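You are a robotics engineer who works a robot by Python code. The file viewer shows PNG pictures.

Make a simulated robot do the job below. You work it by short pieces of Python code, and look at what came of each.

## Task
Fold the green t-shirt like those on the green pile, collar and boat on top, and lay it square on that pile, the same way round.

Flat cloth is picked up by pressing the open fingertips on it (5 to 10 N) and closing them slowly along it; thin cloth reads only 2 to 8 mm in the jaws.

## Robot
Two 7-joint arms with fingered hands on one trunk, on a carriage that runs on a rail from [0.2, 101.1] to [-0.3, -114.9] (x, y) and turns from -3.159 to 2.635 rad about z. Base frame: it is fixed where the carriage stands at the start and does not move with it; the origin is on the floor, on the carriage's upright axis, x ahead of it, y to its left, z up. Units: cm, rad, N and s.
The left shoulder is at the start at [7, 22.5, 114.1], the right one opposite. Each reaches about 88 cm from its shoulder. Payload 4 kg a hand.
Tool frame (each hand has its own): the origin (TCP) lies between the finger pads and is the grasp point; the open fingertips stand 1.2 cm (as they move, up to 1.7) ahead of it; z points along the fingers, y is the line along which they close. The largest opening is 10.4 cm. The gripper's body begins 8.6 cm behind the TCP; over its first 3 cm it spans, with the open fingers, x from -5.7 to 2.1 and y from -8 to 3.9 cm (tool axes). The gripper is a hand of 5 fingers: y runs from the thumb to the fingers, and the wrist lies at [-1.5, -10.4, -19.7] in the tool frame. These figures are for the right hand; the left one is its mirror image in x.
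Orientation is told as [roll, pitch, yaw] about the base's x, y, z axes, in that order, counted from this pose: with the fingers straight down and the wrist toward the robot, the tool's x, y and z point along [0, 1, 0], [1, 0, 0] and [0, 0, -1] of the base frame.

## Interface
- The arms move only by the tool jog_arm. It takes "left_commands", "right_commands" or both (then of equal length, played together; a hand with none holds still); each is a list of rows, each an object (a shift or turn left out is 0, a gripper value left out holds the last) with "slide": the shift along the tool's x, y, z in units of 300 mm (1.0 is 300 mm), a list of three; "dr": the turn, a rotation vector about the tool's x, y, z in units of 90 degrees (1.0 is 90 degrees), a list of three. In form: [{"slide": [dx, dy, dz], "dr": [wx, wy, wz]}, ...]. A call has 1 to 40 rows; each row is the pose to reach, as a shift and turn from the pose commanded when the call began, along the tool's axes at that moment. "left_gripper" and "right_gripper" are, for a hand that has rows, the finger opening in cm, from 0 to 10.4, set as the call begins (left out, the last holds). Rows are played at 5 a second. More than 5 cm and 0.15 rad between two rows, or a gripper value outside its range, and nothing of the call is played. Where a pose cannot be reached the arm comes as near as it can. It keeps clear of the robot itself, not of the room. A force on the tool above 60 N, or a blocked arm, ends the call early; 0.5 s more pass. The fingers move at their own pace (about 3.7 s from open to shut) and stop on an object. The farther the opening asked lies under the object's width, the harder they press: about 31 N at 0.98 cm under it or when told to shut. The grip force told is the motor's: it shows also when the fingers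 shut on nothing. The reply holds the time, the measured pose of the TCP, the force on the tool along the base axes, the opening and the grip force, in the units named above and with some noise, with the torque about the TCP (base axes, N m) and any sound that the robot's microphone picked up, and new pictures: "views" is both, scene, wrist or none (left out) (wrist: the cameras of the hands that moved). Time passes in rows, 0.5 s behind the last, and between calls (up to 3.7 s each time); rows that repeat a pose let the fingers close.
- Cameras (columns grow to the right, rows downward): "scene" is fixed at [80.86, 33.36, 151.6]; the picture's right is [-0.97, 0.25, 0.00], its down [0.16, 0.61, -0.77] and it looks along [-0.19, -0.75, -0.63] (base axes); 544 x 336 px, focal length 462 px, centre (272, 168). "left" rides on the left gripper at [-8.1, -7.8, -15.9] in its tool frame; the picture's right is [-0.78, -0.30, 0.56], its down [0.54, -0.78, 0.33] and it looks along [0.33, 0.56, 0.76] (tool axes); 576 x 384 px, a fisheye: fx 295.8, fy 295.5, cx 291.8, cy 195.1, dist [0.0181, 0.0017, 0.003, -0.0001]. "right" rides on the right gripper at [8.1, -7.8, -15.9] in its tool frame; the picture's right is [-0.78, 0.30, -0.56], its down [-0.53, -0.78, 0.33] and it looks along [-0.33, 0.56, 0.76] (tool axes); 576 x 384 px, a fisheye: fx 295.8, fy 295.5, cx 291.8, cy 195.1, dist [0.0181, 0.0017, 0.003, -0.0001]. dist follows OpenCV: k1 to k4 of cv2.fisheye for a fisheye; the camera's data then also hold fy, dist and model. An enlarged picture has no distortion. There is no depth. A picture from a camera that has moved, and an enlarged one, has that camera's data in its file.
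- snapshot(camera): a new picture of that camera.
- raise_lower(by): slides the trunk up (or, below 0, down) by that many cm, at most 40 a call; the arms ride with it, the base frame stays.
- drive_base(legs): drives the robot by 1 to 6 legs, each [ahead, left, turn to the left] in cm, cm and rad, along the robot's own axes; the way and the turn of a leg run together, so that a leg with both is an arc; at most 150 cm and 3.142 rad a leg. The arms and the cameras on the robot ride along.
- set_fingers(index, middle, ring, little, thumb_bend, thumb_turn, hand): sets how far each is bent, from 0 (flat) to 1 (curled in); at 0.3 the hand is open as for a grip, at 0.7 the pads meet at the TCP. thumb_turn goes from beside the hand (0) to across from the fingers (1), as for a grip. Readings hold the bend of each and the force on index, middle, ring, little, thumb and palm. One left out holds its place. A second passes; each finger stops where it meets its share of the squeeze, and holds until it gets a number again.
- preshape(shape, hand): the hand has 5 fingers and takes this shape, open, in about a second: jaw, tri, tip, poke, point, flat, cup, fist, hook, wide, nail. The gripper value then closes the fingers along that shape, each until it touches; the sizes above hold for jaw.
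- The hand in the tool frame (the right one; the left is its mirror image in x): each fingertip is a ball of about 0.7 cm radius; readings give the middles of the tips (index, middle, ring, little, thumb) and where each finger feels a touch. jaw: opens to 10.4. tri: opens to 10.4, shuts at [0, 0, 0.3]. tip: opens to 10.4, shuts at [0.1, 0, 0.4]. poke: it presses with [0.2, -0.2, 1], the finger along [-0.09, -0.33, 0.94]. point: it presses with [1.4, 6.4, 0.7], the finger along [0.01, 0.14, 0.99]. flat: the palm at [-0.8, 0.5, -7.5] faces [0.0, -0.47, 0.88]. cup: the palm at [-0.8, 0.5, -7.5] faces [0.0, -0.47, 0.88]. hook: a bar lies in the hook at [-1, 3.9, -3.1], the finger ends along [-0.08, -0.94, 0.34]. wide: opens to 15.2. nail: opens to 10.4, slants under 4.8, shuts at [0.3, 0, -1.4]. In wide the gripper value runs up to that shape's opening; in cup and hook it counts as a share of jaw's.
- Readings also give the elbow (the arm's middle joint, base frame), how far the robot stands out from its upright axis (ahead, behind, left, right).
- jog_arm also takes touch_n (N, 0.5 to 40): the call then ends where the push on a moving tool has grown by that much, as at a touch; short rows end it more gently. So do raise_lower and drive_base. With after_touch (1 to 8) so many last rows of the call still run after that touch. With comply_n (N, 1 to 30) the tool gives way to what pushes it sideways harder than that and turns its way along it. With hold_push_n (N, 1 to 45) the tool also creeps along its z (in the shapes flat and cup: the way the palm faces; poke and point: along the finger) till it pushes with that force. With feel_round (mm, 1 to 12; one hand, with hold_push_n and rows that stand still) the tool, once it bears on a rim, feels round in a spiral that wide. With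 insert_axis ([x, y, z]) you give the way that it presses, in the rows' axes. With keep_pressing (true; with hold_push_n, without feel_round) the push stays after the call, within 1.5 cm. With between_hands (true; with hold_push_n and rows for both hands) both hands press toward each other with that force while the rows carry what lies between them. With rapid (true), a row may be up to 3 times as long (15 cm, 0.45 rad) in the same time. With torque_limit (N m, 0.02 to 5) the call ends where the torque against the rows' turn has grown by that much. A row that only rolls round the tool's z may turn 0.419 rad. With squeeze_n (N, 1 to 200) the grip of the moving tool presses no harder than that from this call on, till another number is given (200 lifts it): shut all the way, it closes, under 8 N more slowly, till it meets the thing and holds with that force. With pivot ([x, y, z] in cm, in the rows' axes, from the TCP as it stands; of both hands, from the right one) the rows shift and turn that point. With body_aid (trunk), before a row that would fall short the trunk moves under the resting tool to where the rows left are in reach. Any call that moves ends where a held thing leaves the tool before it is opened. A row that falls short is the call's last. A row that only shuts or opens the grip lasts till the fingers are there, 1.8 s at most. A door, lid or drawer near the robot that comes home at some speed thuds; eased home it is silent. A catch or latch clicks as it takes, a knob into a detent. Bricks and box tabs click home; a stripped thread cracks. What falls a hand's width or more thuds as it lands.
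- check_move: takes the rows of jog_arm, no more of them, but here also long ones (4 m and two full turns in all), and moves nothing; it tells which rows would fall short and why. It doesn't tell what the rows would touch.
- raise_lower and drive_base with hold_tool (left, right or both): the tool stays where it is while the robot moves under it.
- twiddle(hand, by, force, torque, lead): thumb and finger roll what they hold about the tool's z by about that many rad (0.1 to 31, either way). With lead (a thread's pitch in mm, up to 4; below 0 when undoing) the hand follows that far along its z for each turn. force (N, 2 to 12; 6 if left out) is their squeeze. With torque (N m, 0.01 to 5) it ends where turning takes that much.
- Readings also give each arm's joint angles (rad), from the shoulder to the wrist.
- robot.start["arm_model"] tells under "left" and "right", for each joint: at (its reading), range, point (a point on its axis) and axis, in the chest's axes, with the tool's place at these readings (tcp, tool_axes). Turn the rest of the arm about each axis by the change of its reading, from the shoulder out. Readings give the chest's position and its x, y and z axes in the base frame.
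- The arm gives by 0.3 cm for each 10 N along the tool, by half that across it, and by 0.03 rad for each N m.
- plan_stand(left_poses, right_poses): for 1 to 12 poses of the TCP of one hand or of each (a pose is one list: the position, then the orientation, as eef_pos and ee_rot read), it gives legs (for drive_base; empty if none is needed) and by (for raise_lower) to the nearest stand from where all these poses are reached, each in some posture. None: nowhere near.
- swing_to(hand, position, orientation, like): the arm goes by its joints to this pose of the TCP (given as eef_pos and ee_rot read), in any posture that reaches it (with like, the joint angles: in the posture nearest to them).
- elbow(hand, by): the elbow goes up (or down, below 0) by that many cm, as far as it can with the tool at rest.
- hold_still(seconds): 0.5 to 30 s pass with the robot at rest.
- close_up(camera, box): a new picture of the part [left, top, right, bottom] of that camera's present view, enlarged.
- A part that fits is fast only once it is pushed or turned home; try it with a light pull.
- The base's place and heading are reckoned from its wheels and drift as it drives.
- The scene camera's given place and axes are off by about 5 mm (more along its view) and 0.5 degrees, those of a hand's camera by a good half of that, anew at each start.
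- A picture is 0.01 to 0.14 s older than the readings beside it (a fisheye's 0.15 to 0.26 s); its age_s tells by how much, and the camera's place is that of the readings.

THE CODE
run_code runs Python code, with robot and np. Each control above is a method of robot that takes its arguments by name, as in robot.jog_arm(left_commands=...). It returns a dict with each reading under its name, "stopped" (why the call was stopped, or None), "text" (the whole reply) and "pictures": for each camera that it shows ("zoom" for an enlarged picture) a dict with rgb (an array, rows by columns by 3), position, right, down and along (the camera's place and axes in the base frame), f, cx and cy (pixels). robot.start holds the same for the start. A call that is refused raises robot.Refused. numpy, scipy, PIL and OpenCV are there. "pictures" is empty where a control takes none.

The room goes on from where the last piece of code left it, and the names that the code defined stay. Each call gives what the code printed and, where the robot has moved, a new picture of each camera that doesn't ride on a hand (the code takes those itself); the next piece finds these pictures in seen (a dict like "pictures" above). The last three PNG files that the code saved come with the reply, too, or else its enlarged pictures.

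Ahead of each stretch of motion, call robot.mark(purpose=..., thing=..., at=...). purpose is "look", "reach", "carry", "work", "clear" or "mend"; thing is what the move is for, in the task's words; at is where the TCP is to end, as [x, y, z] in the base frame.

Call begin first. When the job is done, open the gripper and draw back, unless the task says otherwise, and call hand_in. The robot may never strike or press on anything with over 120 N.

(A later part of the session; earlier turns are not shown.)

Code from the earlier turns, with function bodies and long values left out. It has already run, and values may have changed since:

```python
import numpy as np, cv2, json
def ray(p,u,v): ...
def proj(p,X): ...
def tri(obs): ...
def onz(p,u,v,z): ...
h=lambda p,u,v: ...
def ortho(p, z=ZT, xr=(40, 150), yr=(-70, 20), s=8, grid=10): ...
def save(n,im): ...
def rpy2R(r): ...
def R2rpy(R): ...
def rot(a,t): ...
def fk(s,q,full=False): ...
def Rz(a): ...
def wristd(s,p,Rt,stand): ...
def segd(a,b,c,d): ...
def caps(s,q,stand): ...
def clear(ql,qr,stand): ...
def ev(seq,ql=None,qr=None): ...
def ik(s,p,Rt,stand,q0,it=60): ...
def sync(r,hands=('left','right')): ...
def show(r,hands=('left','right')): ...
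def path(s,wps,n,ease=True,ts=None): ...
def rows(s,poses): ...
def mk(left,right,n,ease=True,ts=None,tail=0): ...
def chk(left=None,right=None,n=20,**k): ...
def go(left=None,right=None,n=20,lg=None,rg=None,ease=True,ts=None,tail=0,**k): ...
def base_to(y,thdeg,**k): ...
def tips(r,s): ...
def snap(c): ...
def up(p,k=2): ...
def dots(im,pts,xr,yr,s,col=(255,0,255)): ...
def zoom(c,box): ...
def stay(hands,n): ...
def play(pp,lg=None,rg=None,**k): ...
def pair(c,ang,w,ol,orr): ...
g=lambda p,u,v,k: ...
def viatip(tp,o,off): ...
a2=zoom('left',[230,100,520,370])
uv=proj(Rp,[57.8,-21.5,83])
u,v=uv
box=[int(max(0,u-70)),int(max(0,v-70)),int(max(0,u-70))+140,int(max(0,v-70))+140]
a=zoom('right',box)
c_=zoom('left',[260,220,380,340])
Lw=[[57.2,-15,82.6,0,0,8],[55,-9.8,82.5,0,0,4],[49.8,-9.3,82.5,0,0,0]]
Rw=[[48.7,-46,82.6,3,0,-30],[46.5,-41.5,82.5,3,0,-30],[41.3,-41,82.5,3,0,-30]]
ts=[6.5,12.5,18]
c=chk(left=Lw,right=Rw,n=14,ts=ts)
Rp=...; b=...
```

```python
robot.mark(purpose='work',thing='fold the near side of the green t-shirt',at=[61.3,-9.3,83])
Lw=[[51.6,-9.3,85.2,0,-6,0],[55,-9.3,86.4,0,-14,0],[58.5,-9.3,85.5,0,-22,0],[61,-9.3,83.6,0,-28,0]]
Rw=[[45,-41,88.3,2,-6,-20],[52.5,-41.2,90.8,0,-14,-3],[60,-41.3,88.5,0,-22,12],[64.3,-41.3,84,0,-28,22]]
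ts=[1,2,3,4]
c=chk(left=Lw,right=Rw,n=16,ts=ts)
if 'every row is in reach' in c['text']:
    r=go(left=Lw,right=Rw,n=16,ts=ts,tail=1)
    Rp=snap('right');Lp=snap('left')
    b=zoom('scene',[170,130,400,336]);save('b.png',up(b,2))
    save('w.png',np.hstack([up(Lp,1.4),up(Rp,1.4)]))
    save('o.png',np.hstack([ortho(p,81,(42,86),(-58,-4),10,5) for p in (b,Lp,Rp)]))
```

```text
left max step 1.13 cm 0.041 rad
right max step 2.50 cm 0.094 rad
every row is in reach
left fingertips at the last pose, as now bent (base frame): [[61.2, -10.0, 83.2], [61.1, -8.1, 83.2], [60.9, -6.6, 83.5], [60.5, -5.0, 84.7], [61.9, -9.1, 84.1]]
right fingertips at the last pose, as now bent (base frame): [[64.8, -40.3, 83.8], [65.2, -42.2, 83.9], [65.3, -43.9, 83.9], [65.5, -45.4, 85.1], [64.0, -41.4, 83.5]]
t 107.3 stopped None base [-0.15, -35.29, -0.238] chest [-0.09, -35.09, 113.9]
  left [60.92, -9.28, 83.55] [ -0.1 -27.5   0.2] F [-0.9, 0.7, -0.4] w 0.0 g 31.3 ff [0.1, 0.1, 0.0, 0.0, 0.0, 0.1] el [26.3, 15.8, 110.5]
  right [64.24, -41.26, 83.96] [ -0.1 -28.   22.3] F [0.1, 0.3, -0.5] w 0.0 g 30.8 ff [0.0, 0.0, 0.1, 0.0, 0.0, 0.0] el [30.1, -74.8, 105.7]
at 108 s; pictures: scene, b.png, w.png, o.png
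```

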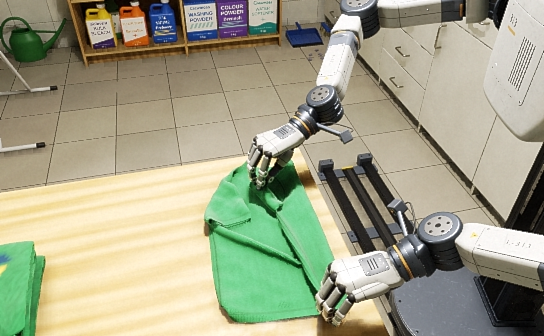

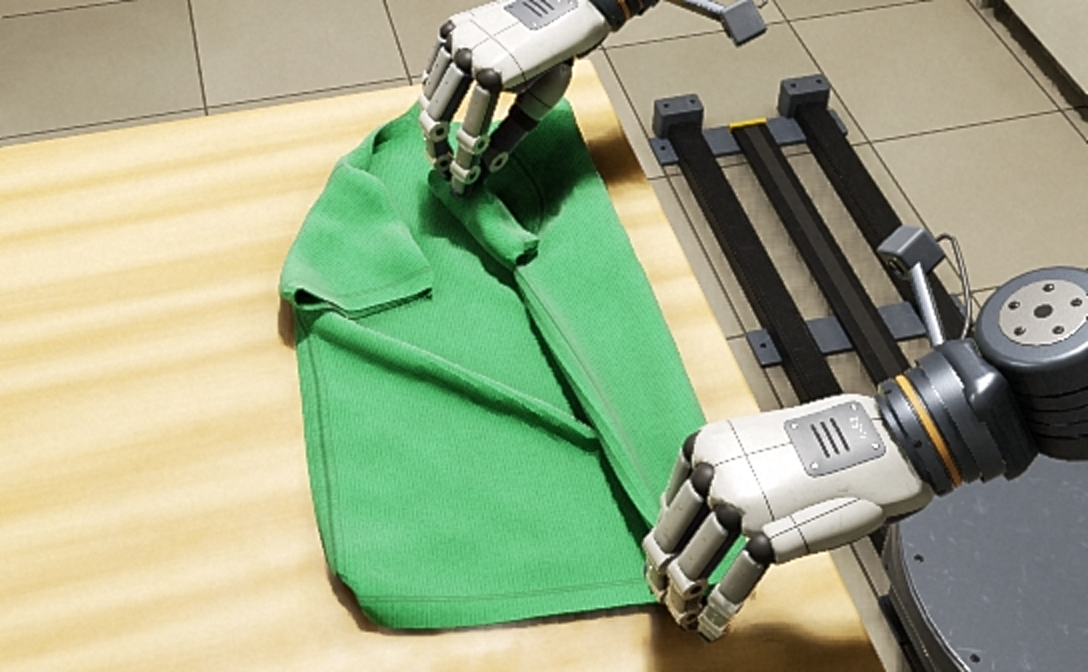

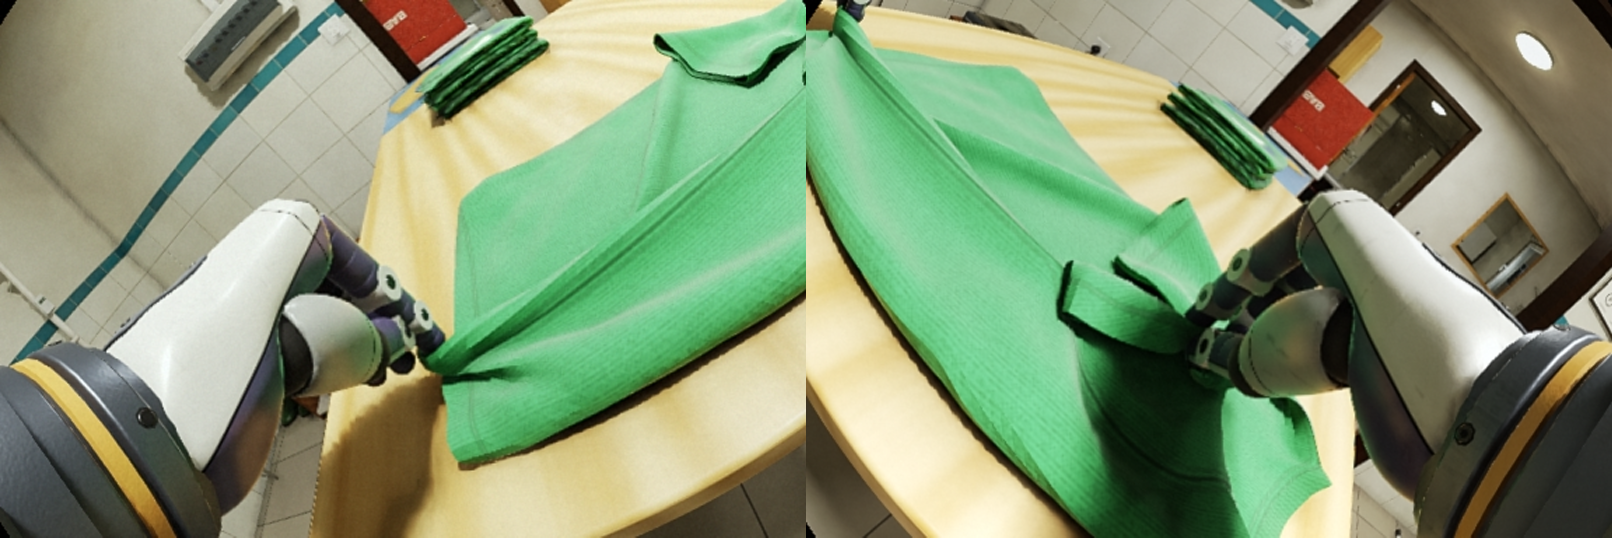

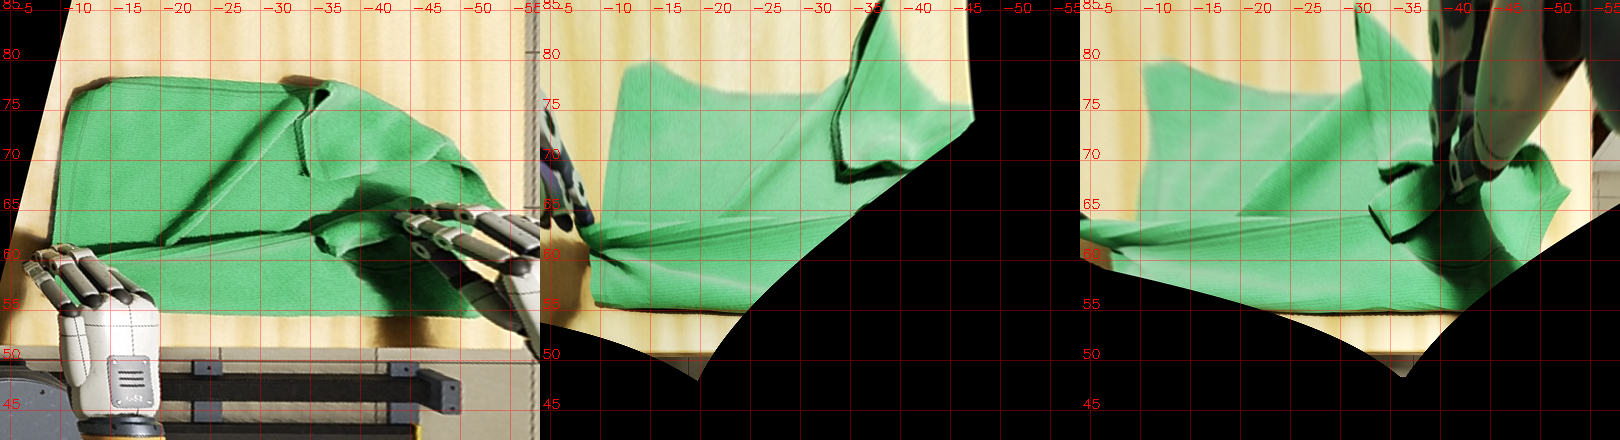

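```python
r=go(left=[[58.4,-9.3,83.0,0,-30,0]],right=[[61.4,-41.3,83.6,0,-32,22]],n=6,tail=1)
Rp=snap('right');Lp=snap('left')
b=zoom('scene',[170,130,400,336]);save('b.png',up(b,2))
save('w.png',np.hstack([up(Lp,1.4),up(Rp,1.4)]))
save('o.png',np.hstack([ortho(p,81,(42,86),(-58,-4),10,5) for p in (b,Lp,Rp)]))
```

```text
t 113.5 stopped None base [-0.15, -35.29, -0.238] chest [-0.08, -35.1, 113.92]
  left [58.32, -9.32, 82.93] [ -0.1 -29.7   0.2] F [-0.8, 1.0, -0.6] w 0.0 g 30.7 ff [0.1, 0.0, 0.0, 0.1, 0.0, 0.0] el [25.3, 16.3, 110.5]
  right [61.39, -41.31, 83.54] [ -0.1 -32.   22.2] F [-0.1, 0.4, -0.8] w 0.0 g 31.0 ff [0.1, 0.1, 0.0, 0.0, 0.0, 0.0] el [28.2, -76.5, 103.2]
at 114 s; pictures: scene, b.png, w.png, o.png
```

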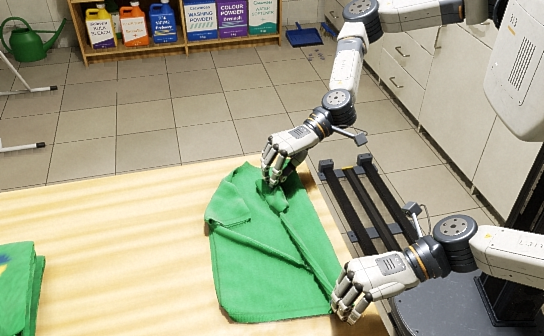

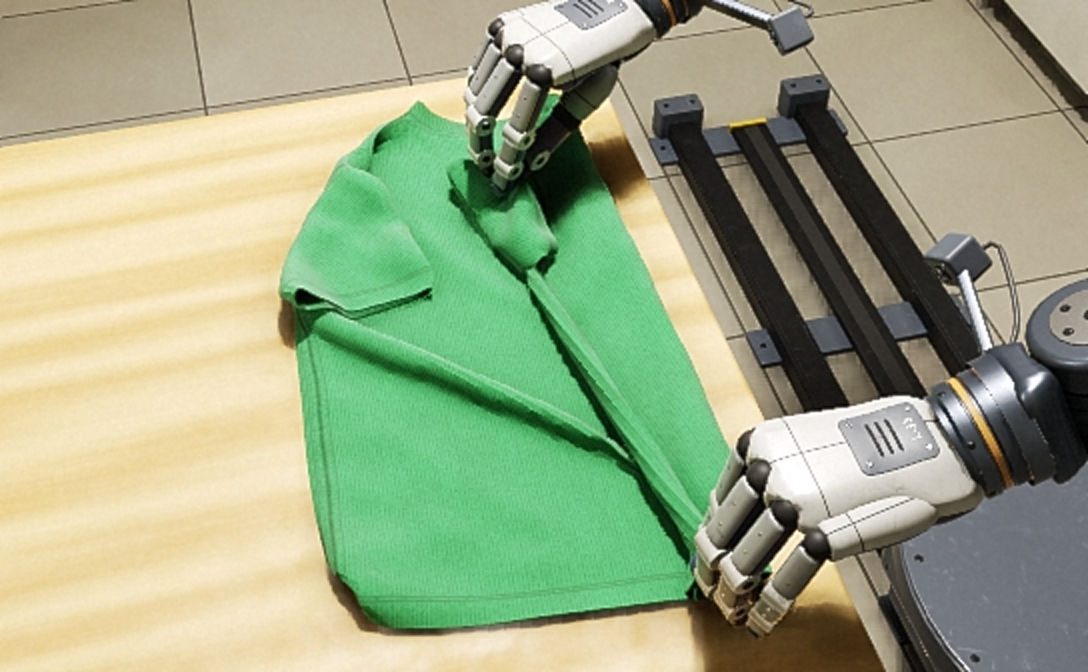

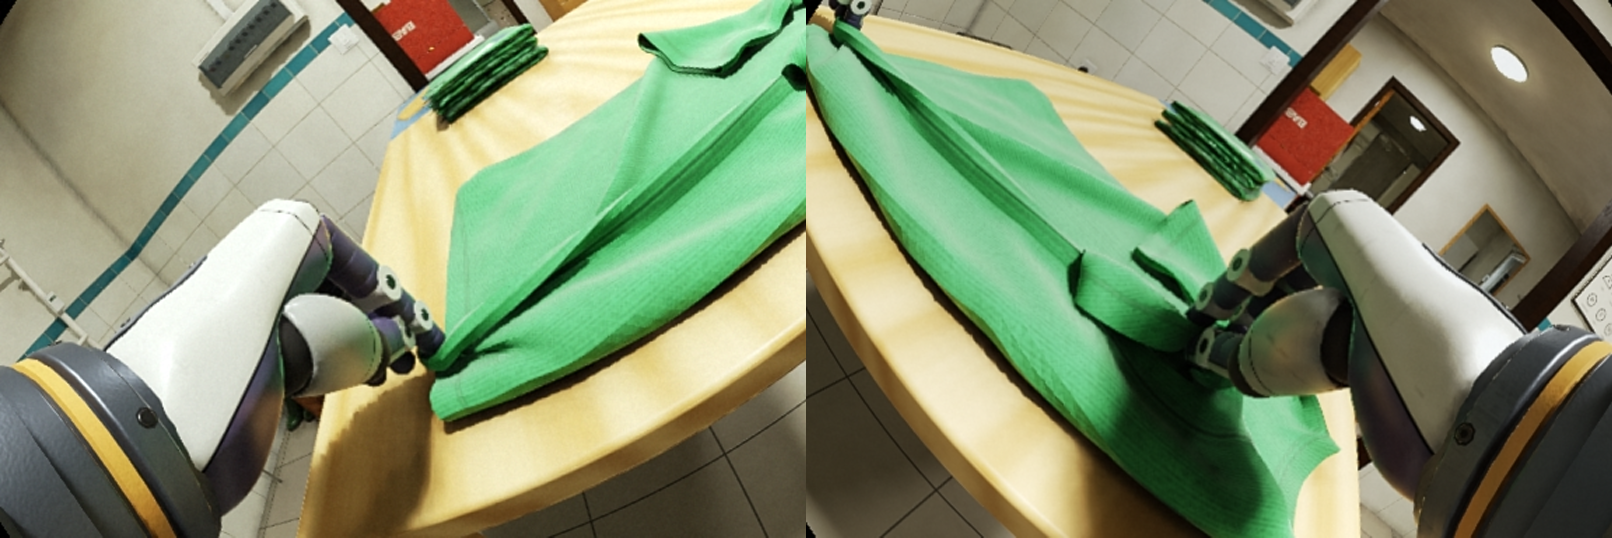

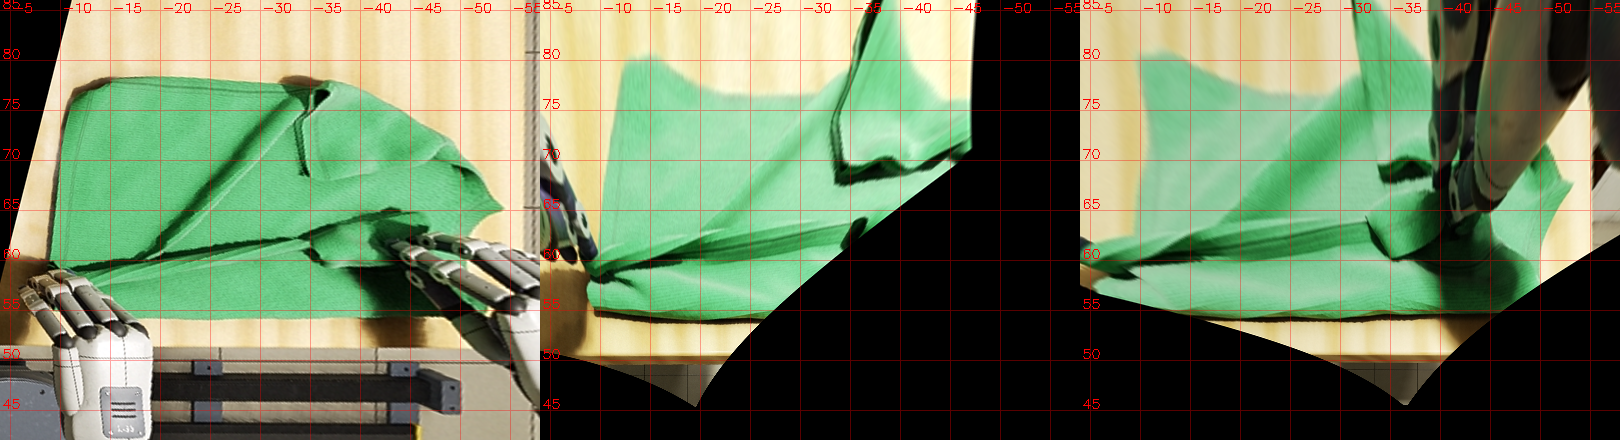

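```python
robot.mark(purpose='mend',thing='near fold of the green t-shirt',at=[59.4,-9.3,83.4])
Lw=[[56.6,-9.1,85.6,0,-20,0],[53.2,-9.1,86.2,0,-12,0],[57,-9.1,85.3,0,-20,0],[59.3,-9.1,83.4,0,-28,0]]
Rw=[[57.5,-41.6,88.7,0,-22,12],[50.5,-41.8,90.3,0,-10,-3],[57,-41.7,88.2,0,-20,10],[60.8,-41.6,84,0,-28,20]]
r=go(left=Lw,right=Rw,n=16,ts=[1,2,3,4],tail=1)
Rp=snap('right');Lp=snap('left')
b=zoom('scene',[170,130,400,336]);save('b.png',up(b,2))
save('w.png',np.hstack([up(Lp,1.4),up(Rp,1.4)]))
save('o.png',np.hstack([ortho(p,81,(42,86),(-58,-4),10,5) for p in (b,Lp,Rp)]))
```

```text
t 118.2 stopped None base [-0.15, -35.29, -0.238] chest [-0.08, -35.09, 113.93]
  left [59.21, -9.08, 83.32] [ -0.3 -27.4   0.2] F [-0.9, 0.7, -0.4] w 0.0 g 30.9 ff [0.1, 0.1, 0.1, 0.0, 0.0, 0.0] el [25.5, 16.2, 111.1]
  right [60.76, -41.62, 83.93] [ -0.5 -27.7  20.6] F [0.2, -0.1, -0.7] w 0.0 g 31.0 ff [0.1, 0.1, 0.1, 0.1, 0.1, 0.1] el [29.0, -76.4, 105.0]
at 118 s; pictures: scene, b.png, w.png, o.png
```

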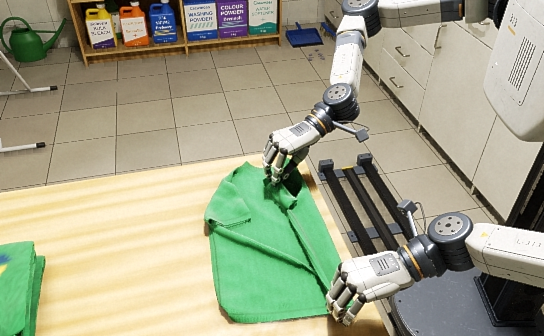

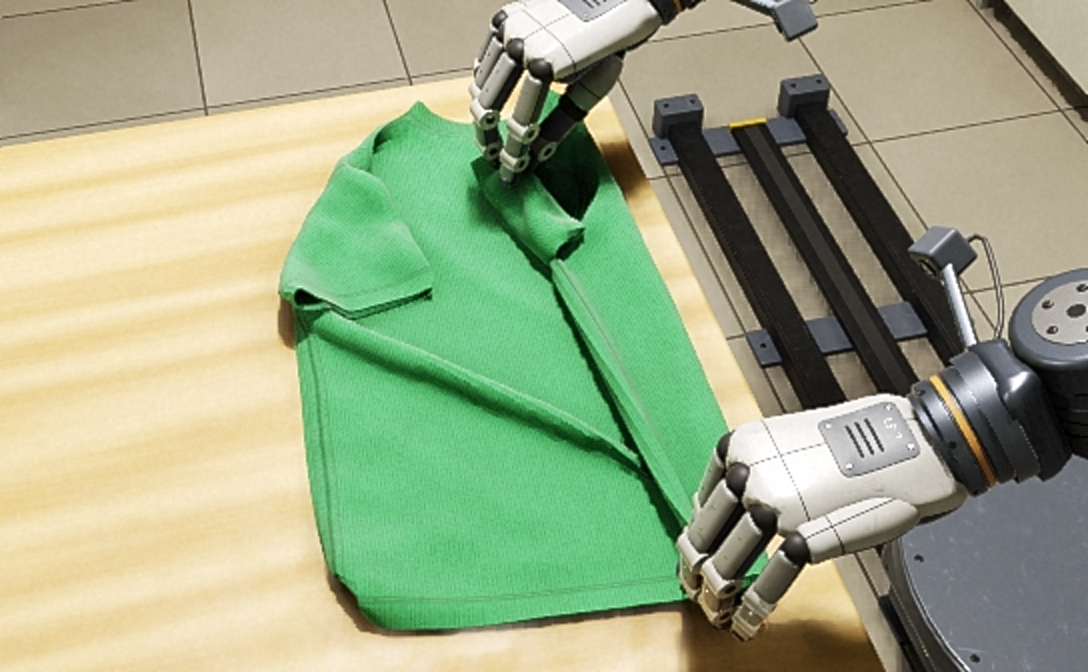

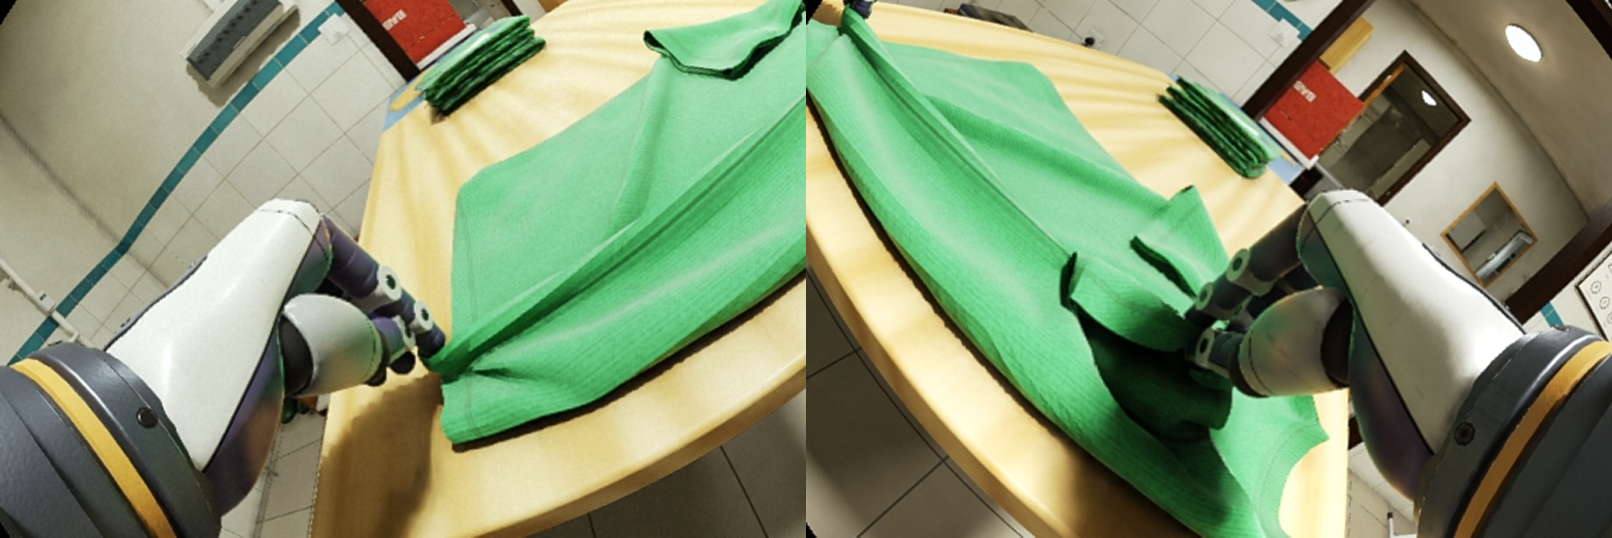

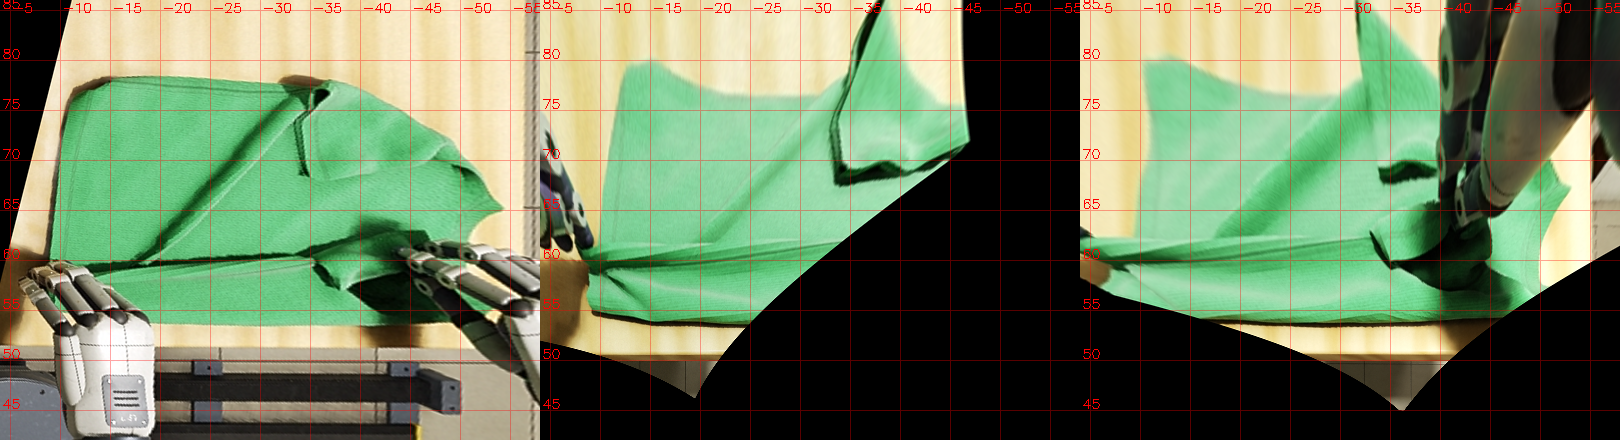

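```python
r=go(left=[[59.5,-9.1,83.2,0,-28,0]],right=[[62.8,-41.9,83.6,0,-28,20]],n=4)
robot.mark(purpose='clear',thing='near side of the green t-shirt',at=[70,-10,93])
Lw=[[59.9,-8.8,83.7,0,-28,0],[60.6,-7.6,85.5,0,-26,0],[63,-7,90,0,-18,0],[69,-9,93,0,-6,0]]
Rw=[[63.4,-41.9,84.1,0,-28,20],[64.6,-41.9,86,0,-26,20],[65.5,-42,90.5,0,-18,15],[66,-42,94,0,-8,5]]
r=go(left=Lw,right=Rw,n=18,ts=[6,10,14,18],lg=4,rg=4,tail=1)
Rp=snap('right');Lp=snap('left')
b=zoom('scene',[170,130,400,336]);save('b.png',up(b,2))
save('w.png',np.hstack([up(Lp,1.4),up(Rp,1.4)]))
save('o.png',np.hstack([ortho(p,81,(42,86),(-58,-4),10,5) for p in (b,Lp,Rp)]))
```

```text
t 119.4 stopped None base [-0.15, -35.29, -0.238] chest [-0.08, -35.08, 113.93]
  left [59.4, -9.13, 83.18] [ -0.3 -27.4   0.2] F [-0.8, 0.8, -0.4] w 0.0 g 30.5 ff [0.0, 0.0, 0.1, 0.0, 0.0, 0.0] el [25.7, 16.2, 111.0]
  right [62.74, -41.84, 83.55] [ -0.5 -27.7  20.5] F [-0.4, 0.8, -0.4] w 0.0 g 31.0 ff [0.0, 0.0, 0.0, 0.0, 0.0, 0.0] el [29.4, -75.6, 104.9]
t 124.5 stopped None base [-0.15, -35.29, -0.238] chest [-0.1, -35.08, 113.94]
  left [68.97, -8.92, 92.93] [-0.2 -5.8  0. ] F [-0.4, 0.3, 0.0] w 3.92 g 0.0 ff [0.1, 0.0, 0.1, 0.0, 0.1, 0.0] el [31.8, 12.9, 113.2]
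  right [65.9, -41.89, 94.01] [-0.2 -8.   5.1] F [0.1, 0.1, -0.3] w 4.06 g 0.1 ff [0.0, 0.1, 0.1, 0.0, 0.1, 0.0] el [33.4, -69.3, 117.5]
at 125 s; pictures: scene, b.png, w.png, o.png
```

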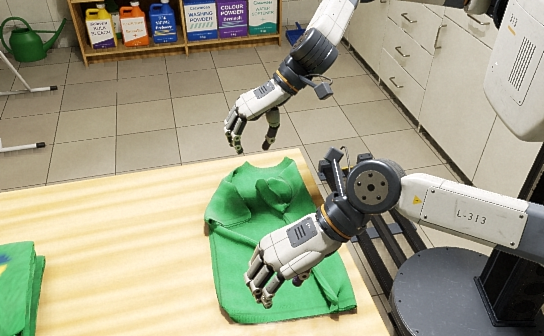

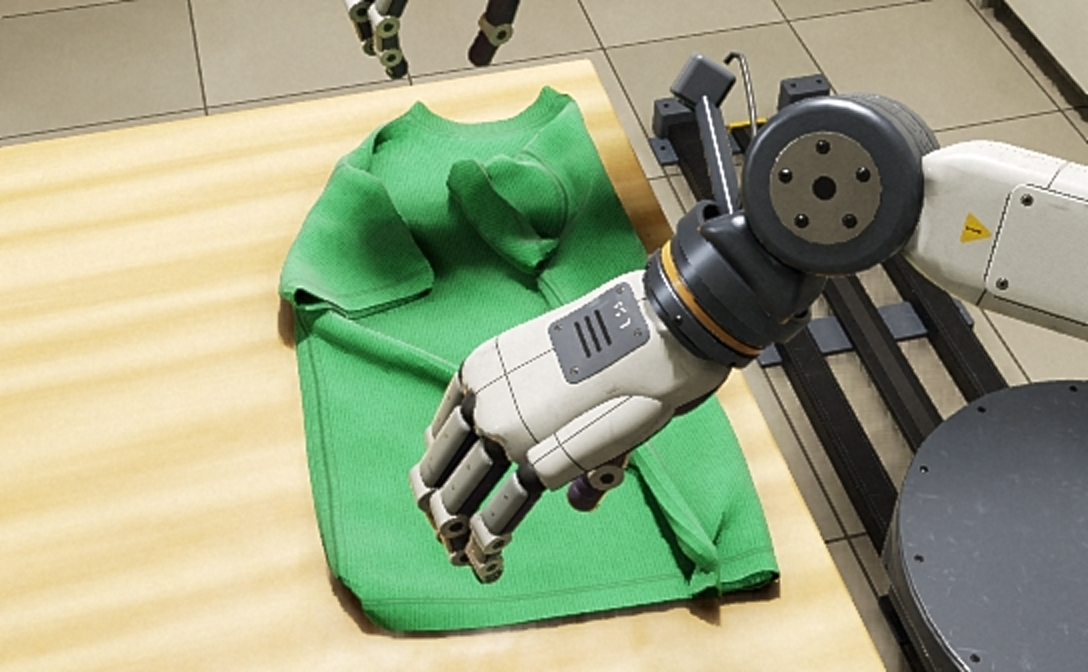

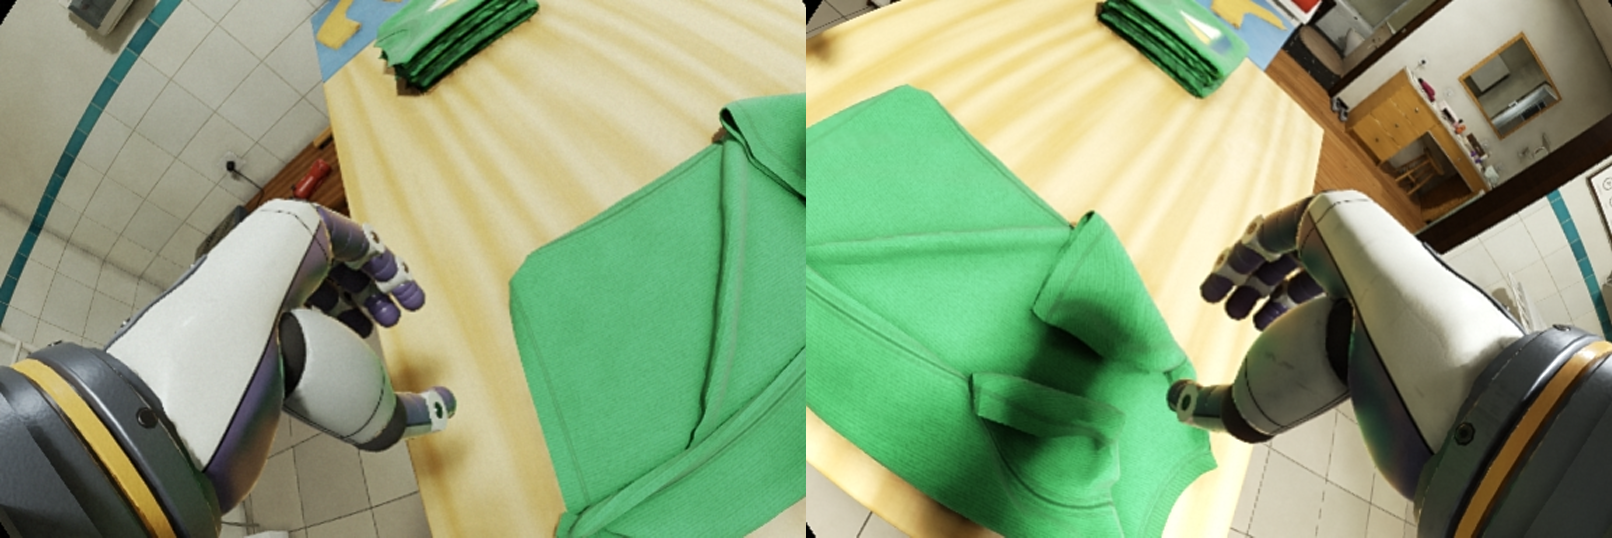

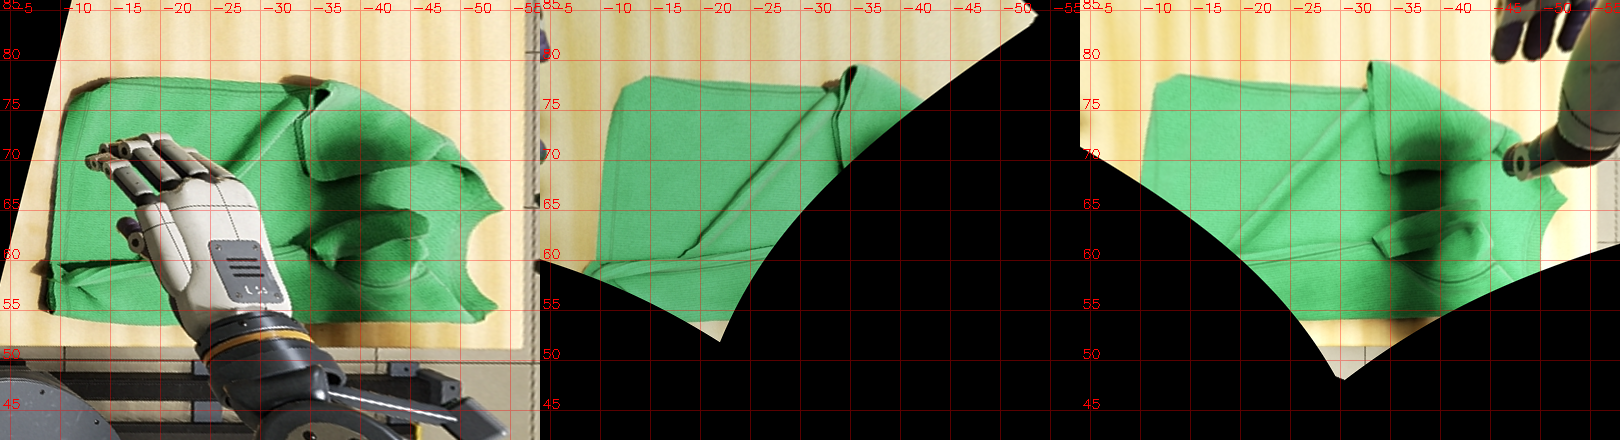

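```python
a=zoom('right',[100,130,320,384]);c_=zoom('scene',[195,150,315,235]);d=zoom('left',[330,130,480,280])
save('a.png',np.hstack([up(a,1.6),up(d,1.6)]));save('c.png',up(c_,2))
save('o.png',np.hstack([ortho(p,81.3,(50,82),(-56,-26),24,5) for p in (c_,a)]))
```

```text
at 125 s; pictures: a.png, c.png, o.png
```

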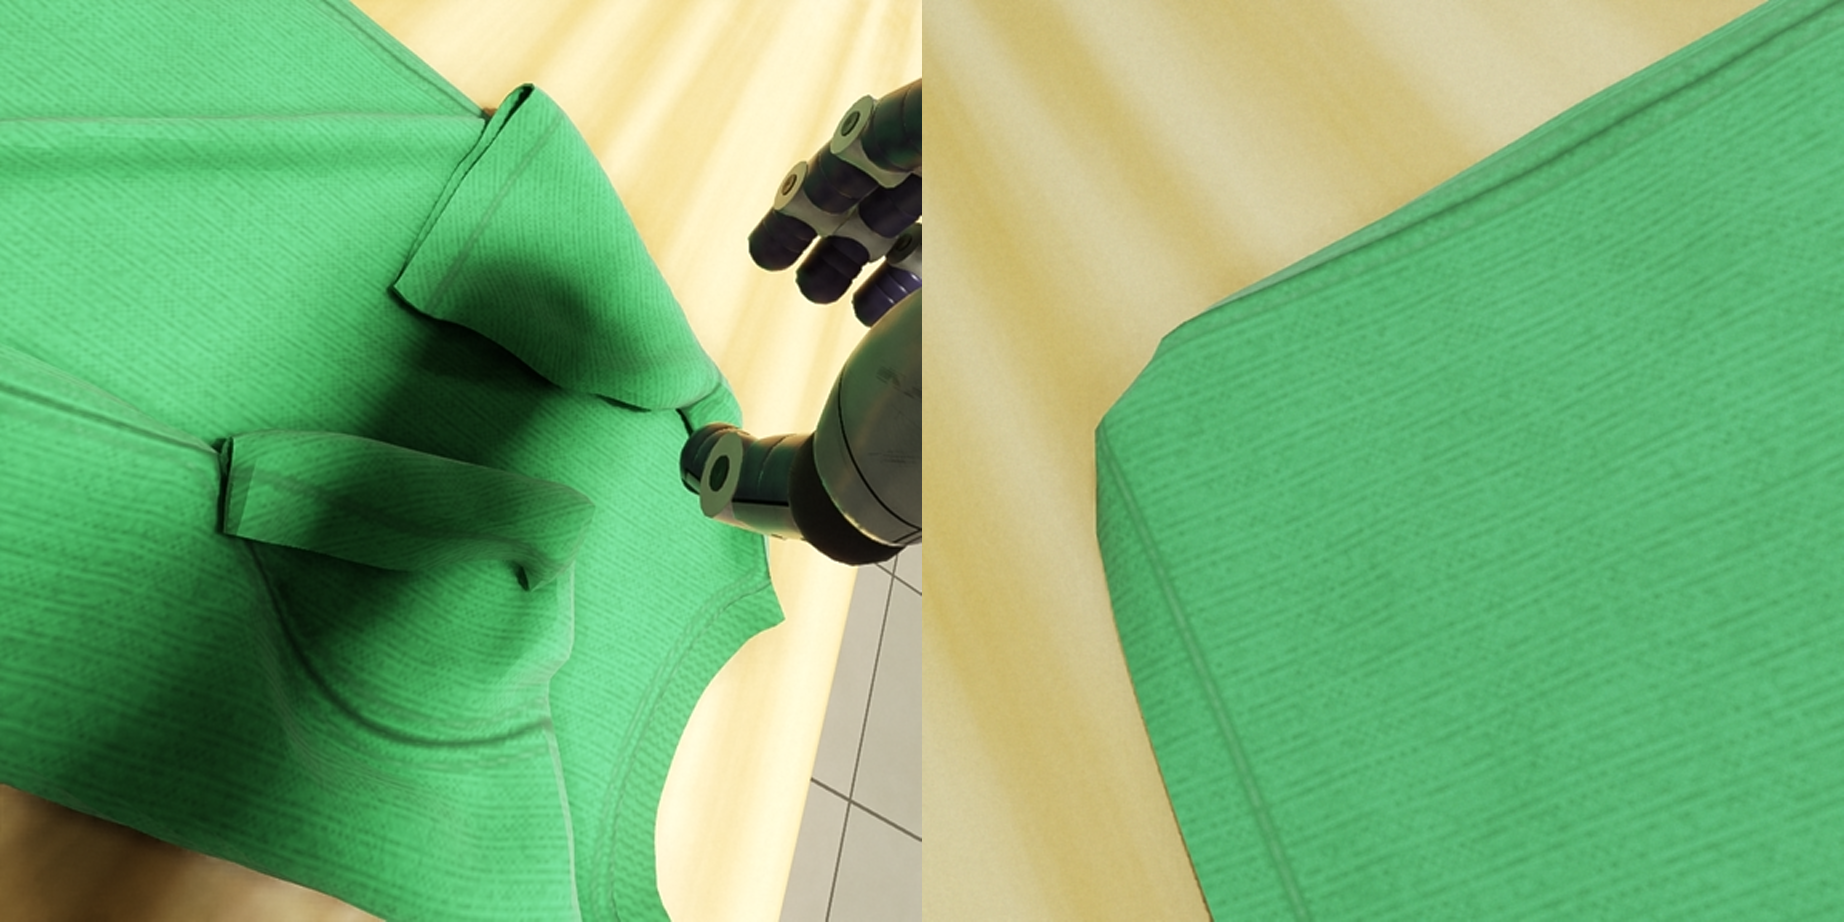

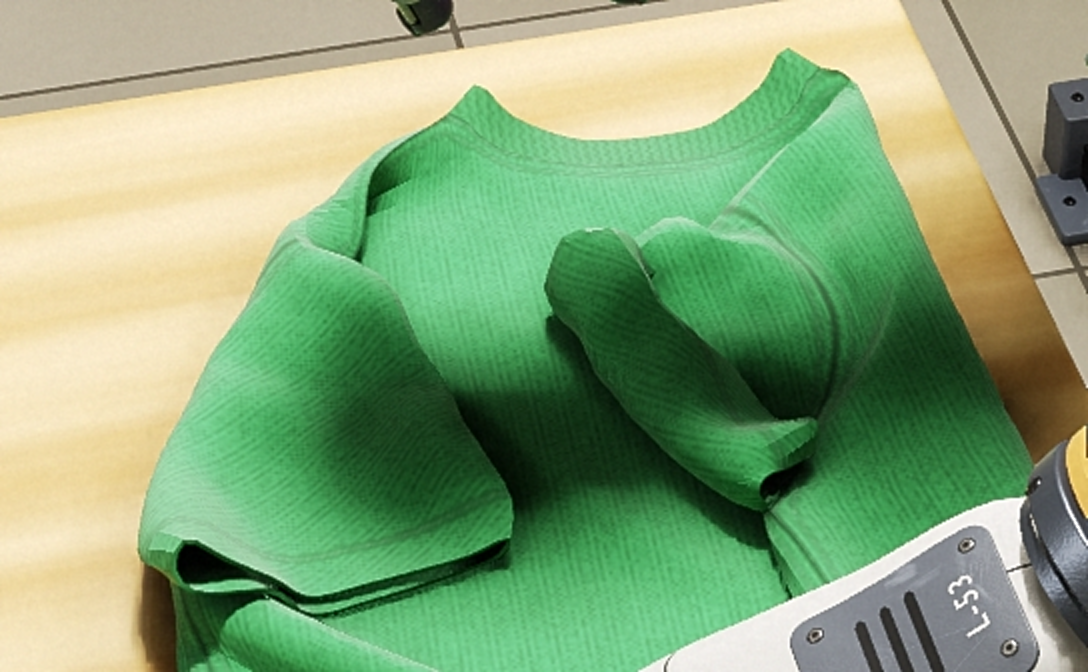

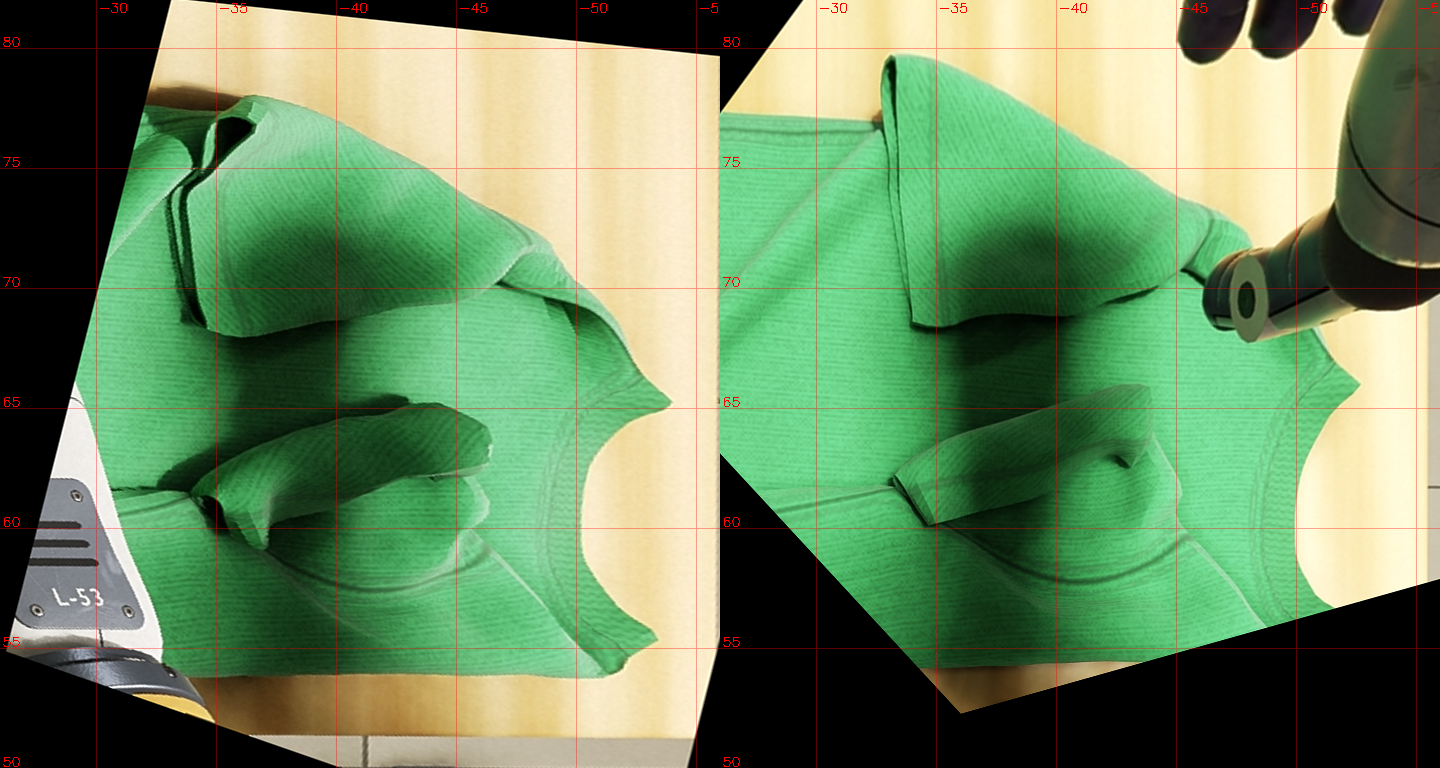

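```python
robot.mark(purpose='work',thing='smooth the near sleeve of the green t-shirt',at=[69.5,-42,84])
T4=[0,-2.75,0.3]
Rw=[viatip([58,-39.3,86],[0,-28,-8],T4),viatip([58.6,-39.5,82.6],[0,-35,-12],T4),viatip([62,-40.2,82.2],[0,-35,-12],T4),viatip([65,-40.9,82.0],[0,-35,-12],T4),viatip([67.3,-41.4,81.8],[0,-35,-12],T4),viatip([67.8,-40.8,85],[0,-25,-8],T4),[71.3,-36.8,86.5,0,-4,0]]
Lw=[[72,-11,90.5,0,-4,0],[73.5,-12.3,89,0,-2,0],[74.7,-13.5,88,0,0,0],[75.6,-14.3,87,0,0,0],[76.1,-14.9,86.2,0,0,0],[76.5,-15.4,85.4,0,0,0],[76.7,-15.7,84.5,0,0,0]]
ts=[8,12,16,20,23,27,32]
c=chk(left=Lw,right=Rw,n=26,ts=ts)
if 'every row is in reach' in c['text']:
    r=go(left=Lw,right=Rw,n=26,ts=ts,lg=3.6,tail=1)
    a=zoom('right',[60,130,400,384]);d=zoom('left',[230,150,450,370]);c_=zoom('scene',[195,150,315,235])
    T=np.vstack([tips(r,'left'),tips(r,'right')]);print(T.round(1))
    save('a.png',np.hstack([up(a,1.4),up(d,1.4)]));save('c.png',up(c_,2))
    xr,yr=(52,84),(-50,-6)
    save('o.png',np.hstack([dots(ortho(p,81,xr,yr,18,5),T,xr,yr,18) for p in (d,a)]))
```

```text
left max step 0.87 cm 0.012 rad
right max step 1.89 cm 0.105 rad
every row is in reach
left fingertips at the last pose, as now bent (base frame): [[79.4, -16.2, 83.9], [79.4, -14.5, 83.9], [79.5, -12.9, 84.3], [79.7, -11.3, 85.5], [73.9, -15.5, 84.1]]
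right fingertips at the last pose, as now bent (base frame): [[74.0, -36.1, 86.2], [74.0, -37.8, 86.2], [74.1, -39.4, 86.7], [74.2, -41.0, 87.9], [68.4, -36.7, 85.9]]
t 130.2 stopped None base [-0.15, -35.29, -0.238] chest [-0.08, -35.1, 114.01]
  left [76.67, -15.61, 84.31] [-0.2  0.2  0.1] F [-0.4, -0.1, 0.6] w 3.6 g 0.1 ff [0.0, 0.1, 0.0, 0.1, 0.0, 0.0] el [40.4, 3.8, 110.2]
  right [71.23, -36.69, 86.48] [-0.1 -4.1  0.4] F [0.5, 0.5, -0.4] w 4.06 g 0.1 ff [0.0, 0.1, 0.1, 0.0, 0.1, 0.1] el [35.0, -58.7, 109.4]
[[ 79.2 -16.3  83.9]
 [ 79.1 -14.5  84. ]
 [ 79.2 -12.9  84.4]
 [ 79.5 -11.3  85.5]
 [ 74.2 -15.6  84. ]
 [ 73.9 -36.1  86.3]
 [ 73.9 -37.7  86.3]
 [ 74.1 -39.4  86.7]
 [ 74.1 -41.   87.9]
 [ 68.4 -36.6  85.9]]
at 130 s; pictures: scene, a.png, c.png, o.png
```

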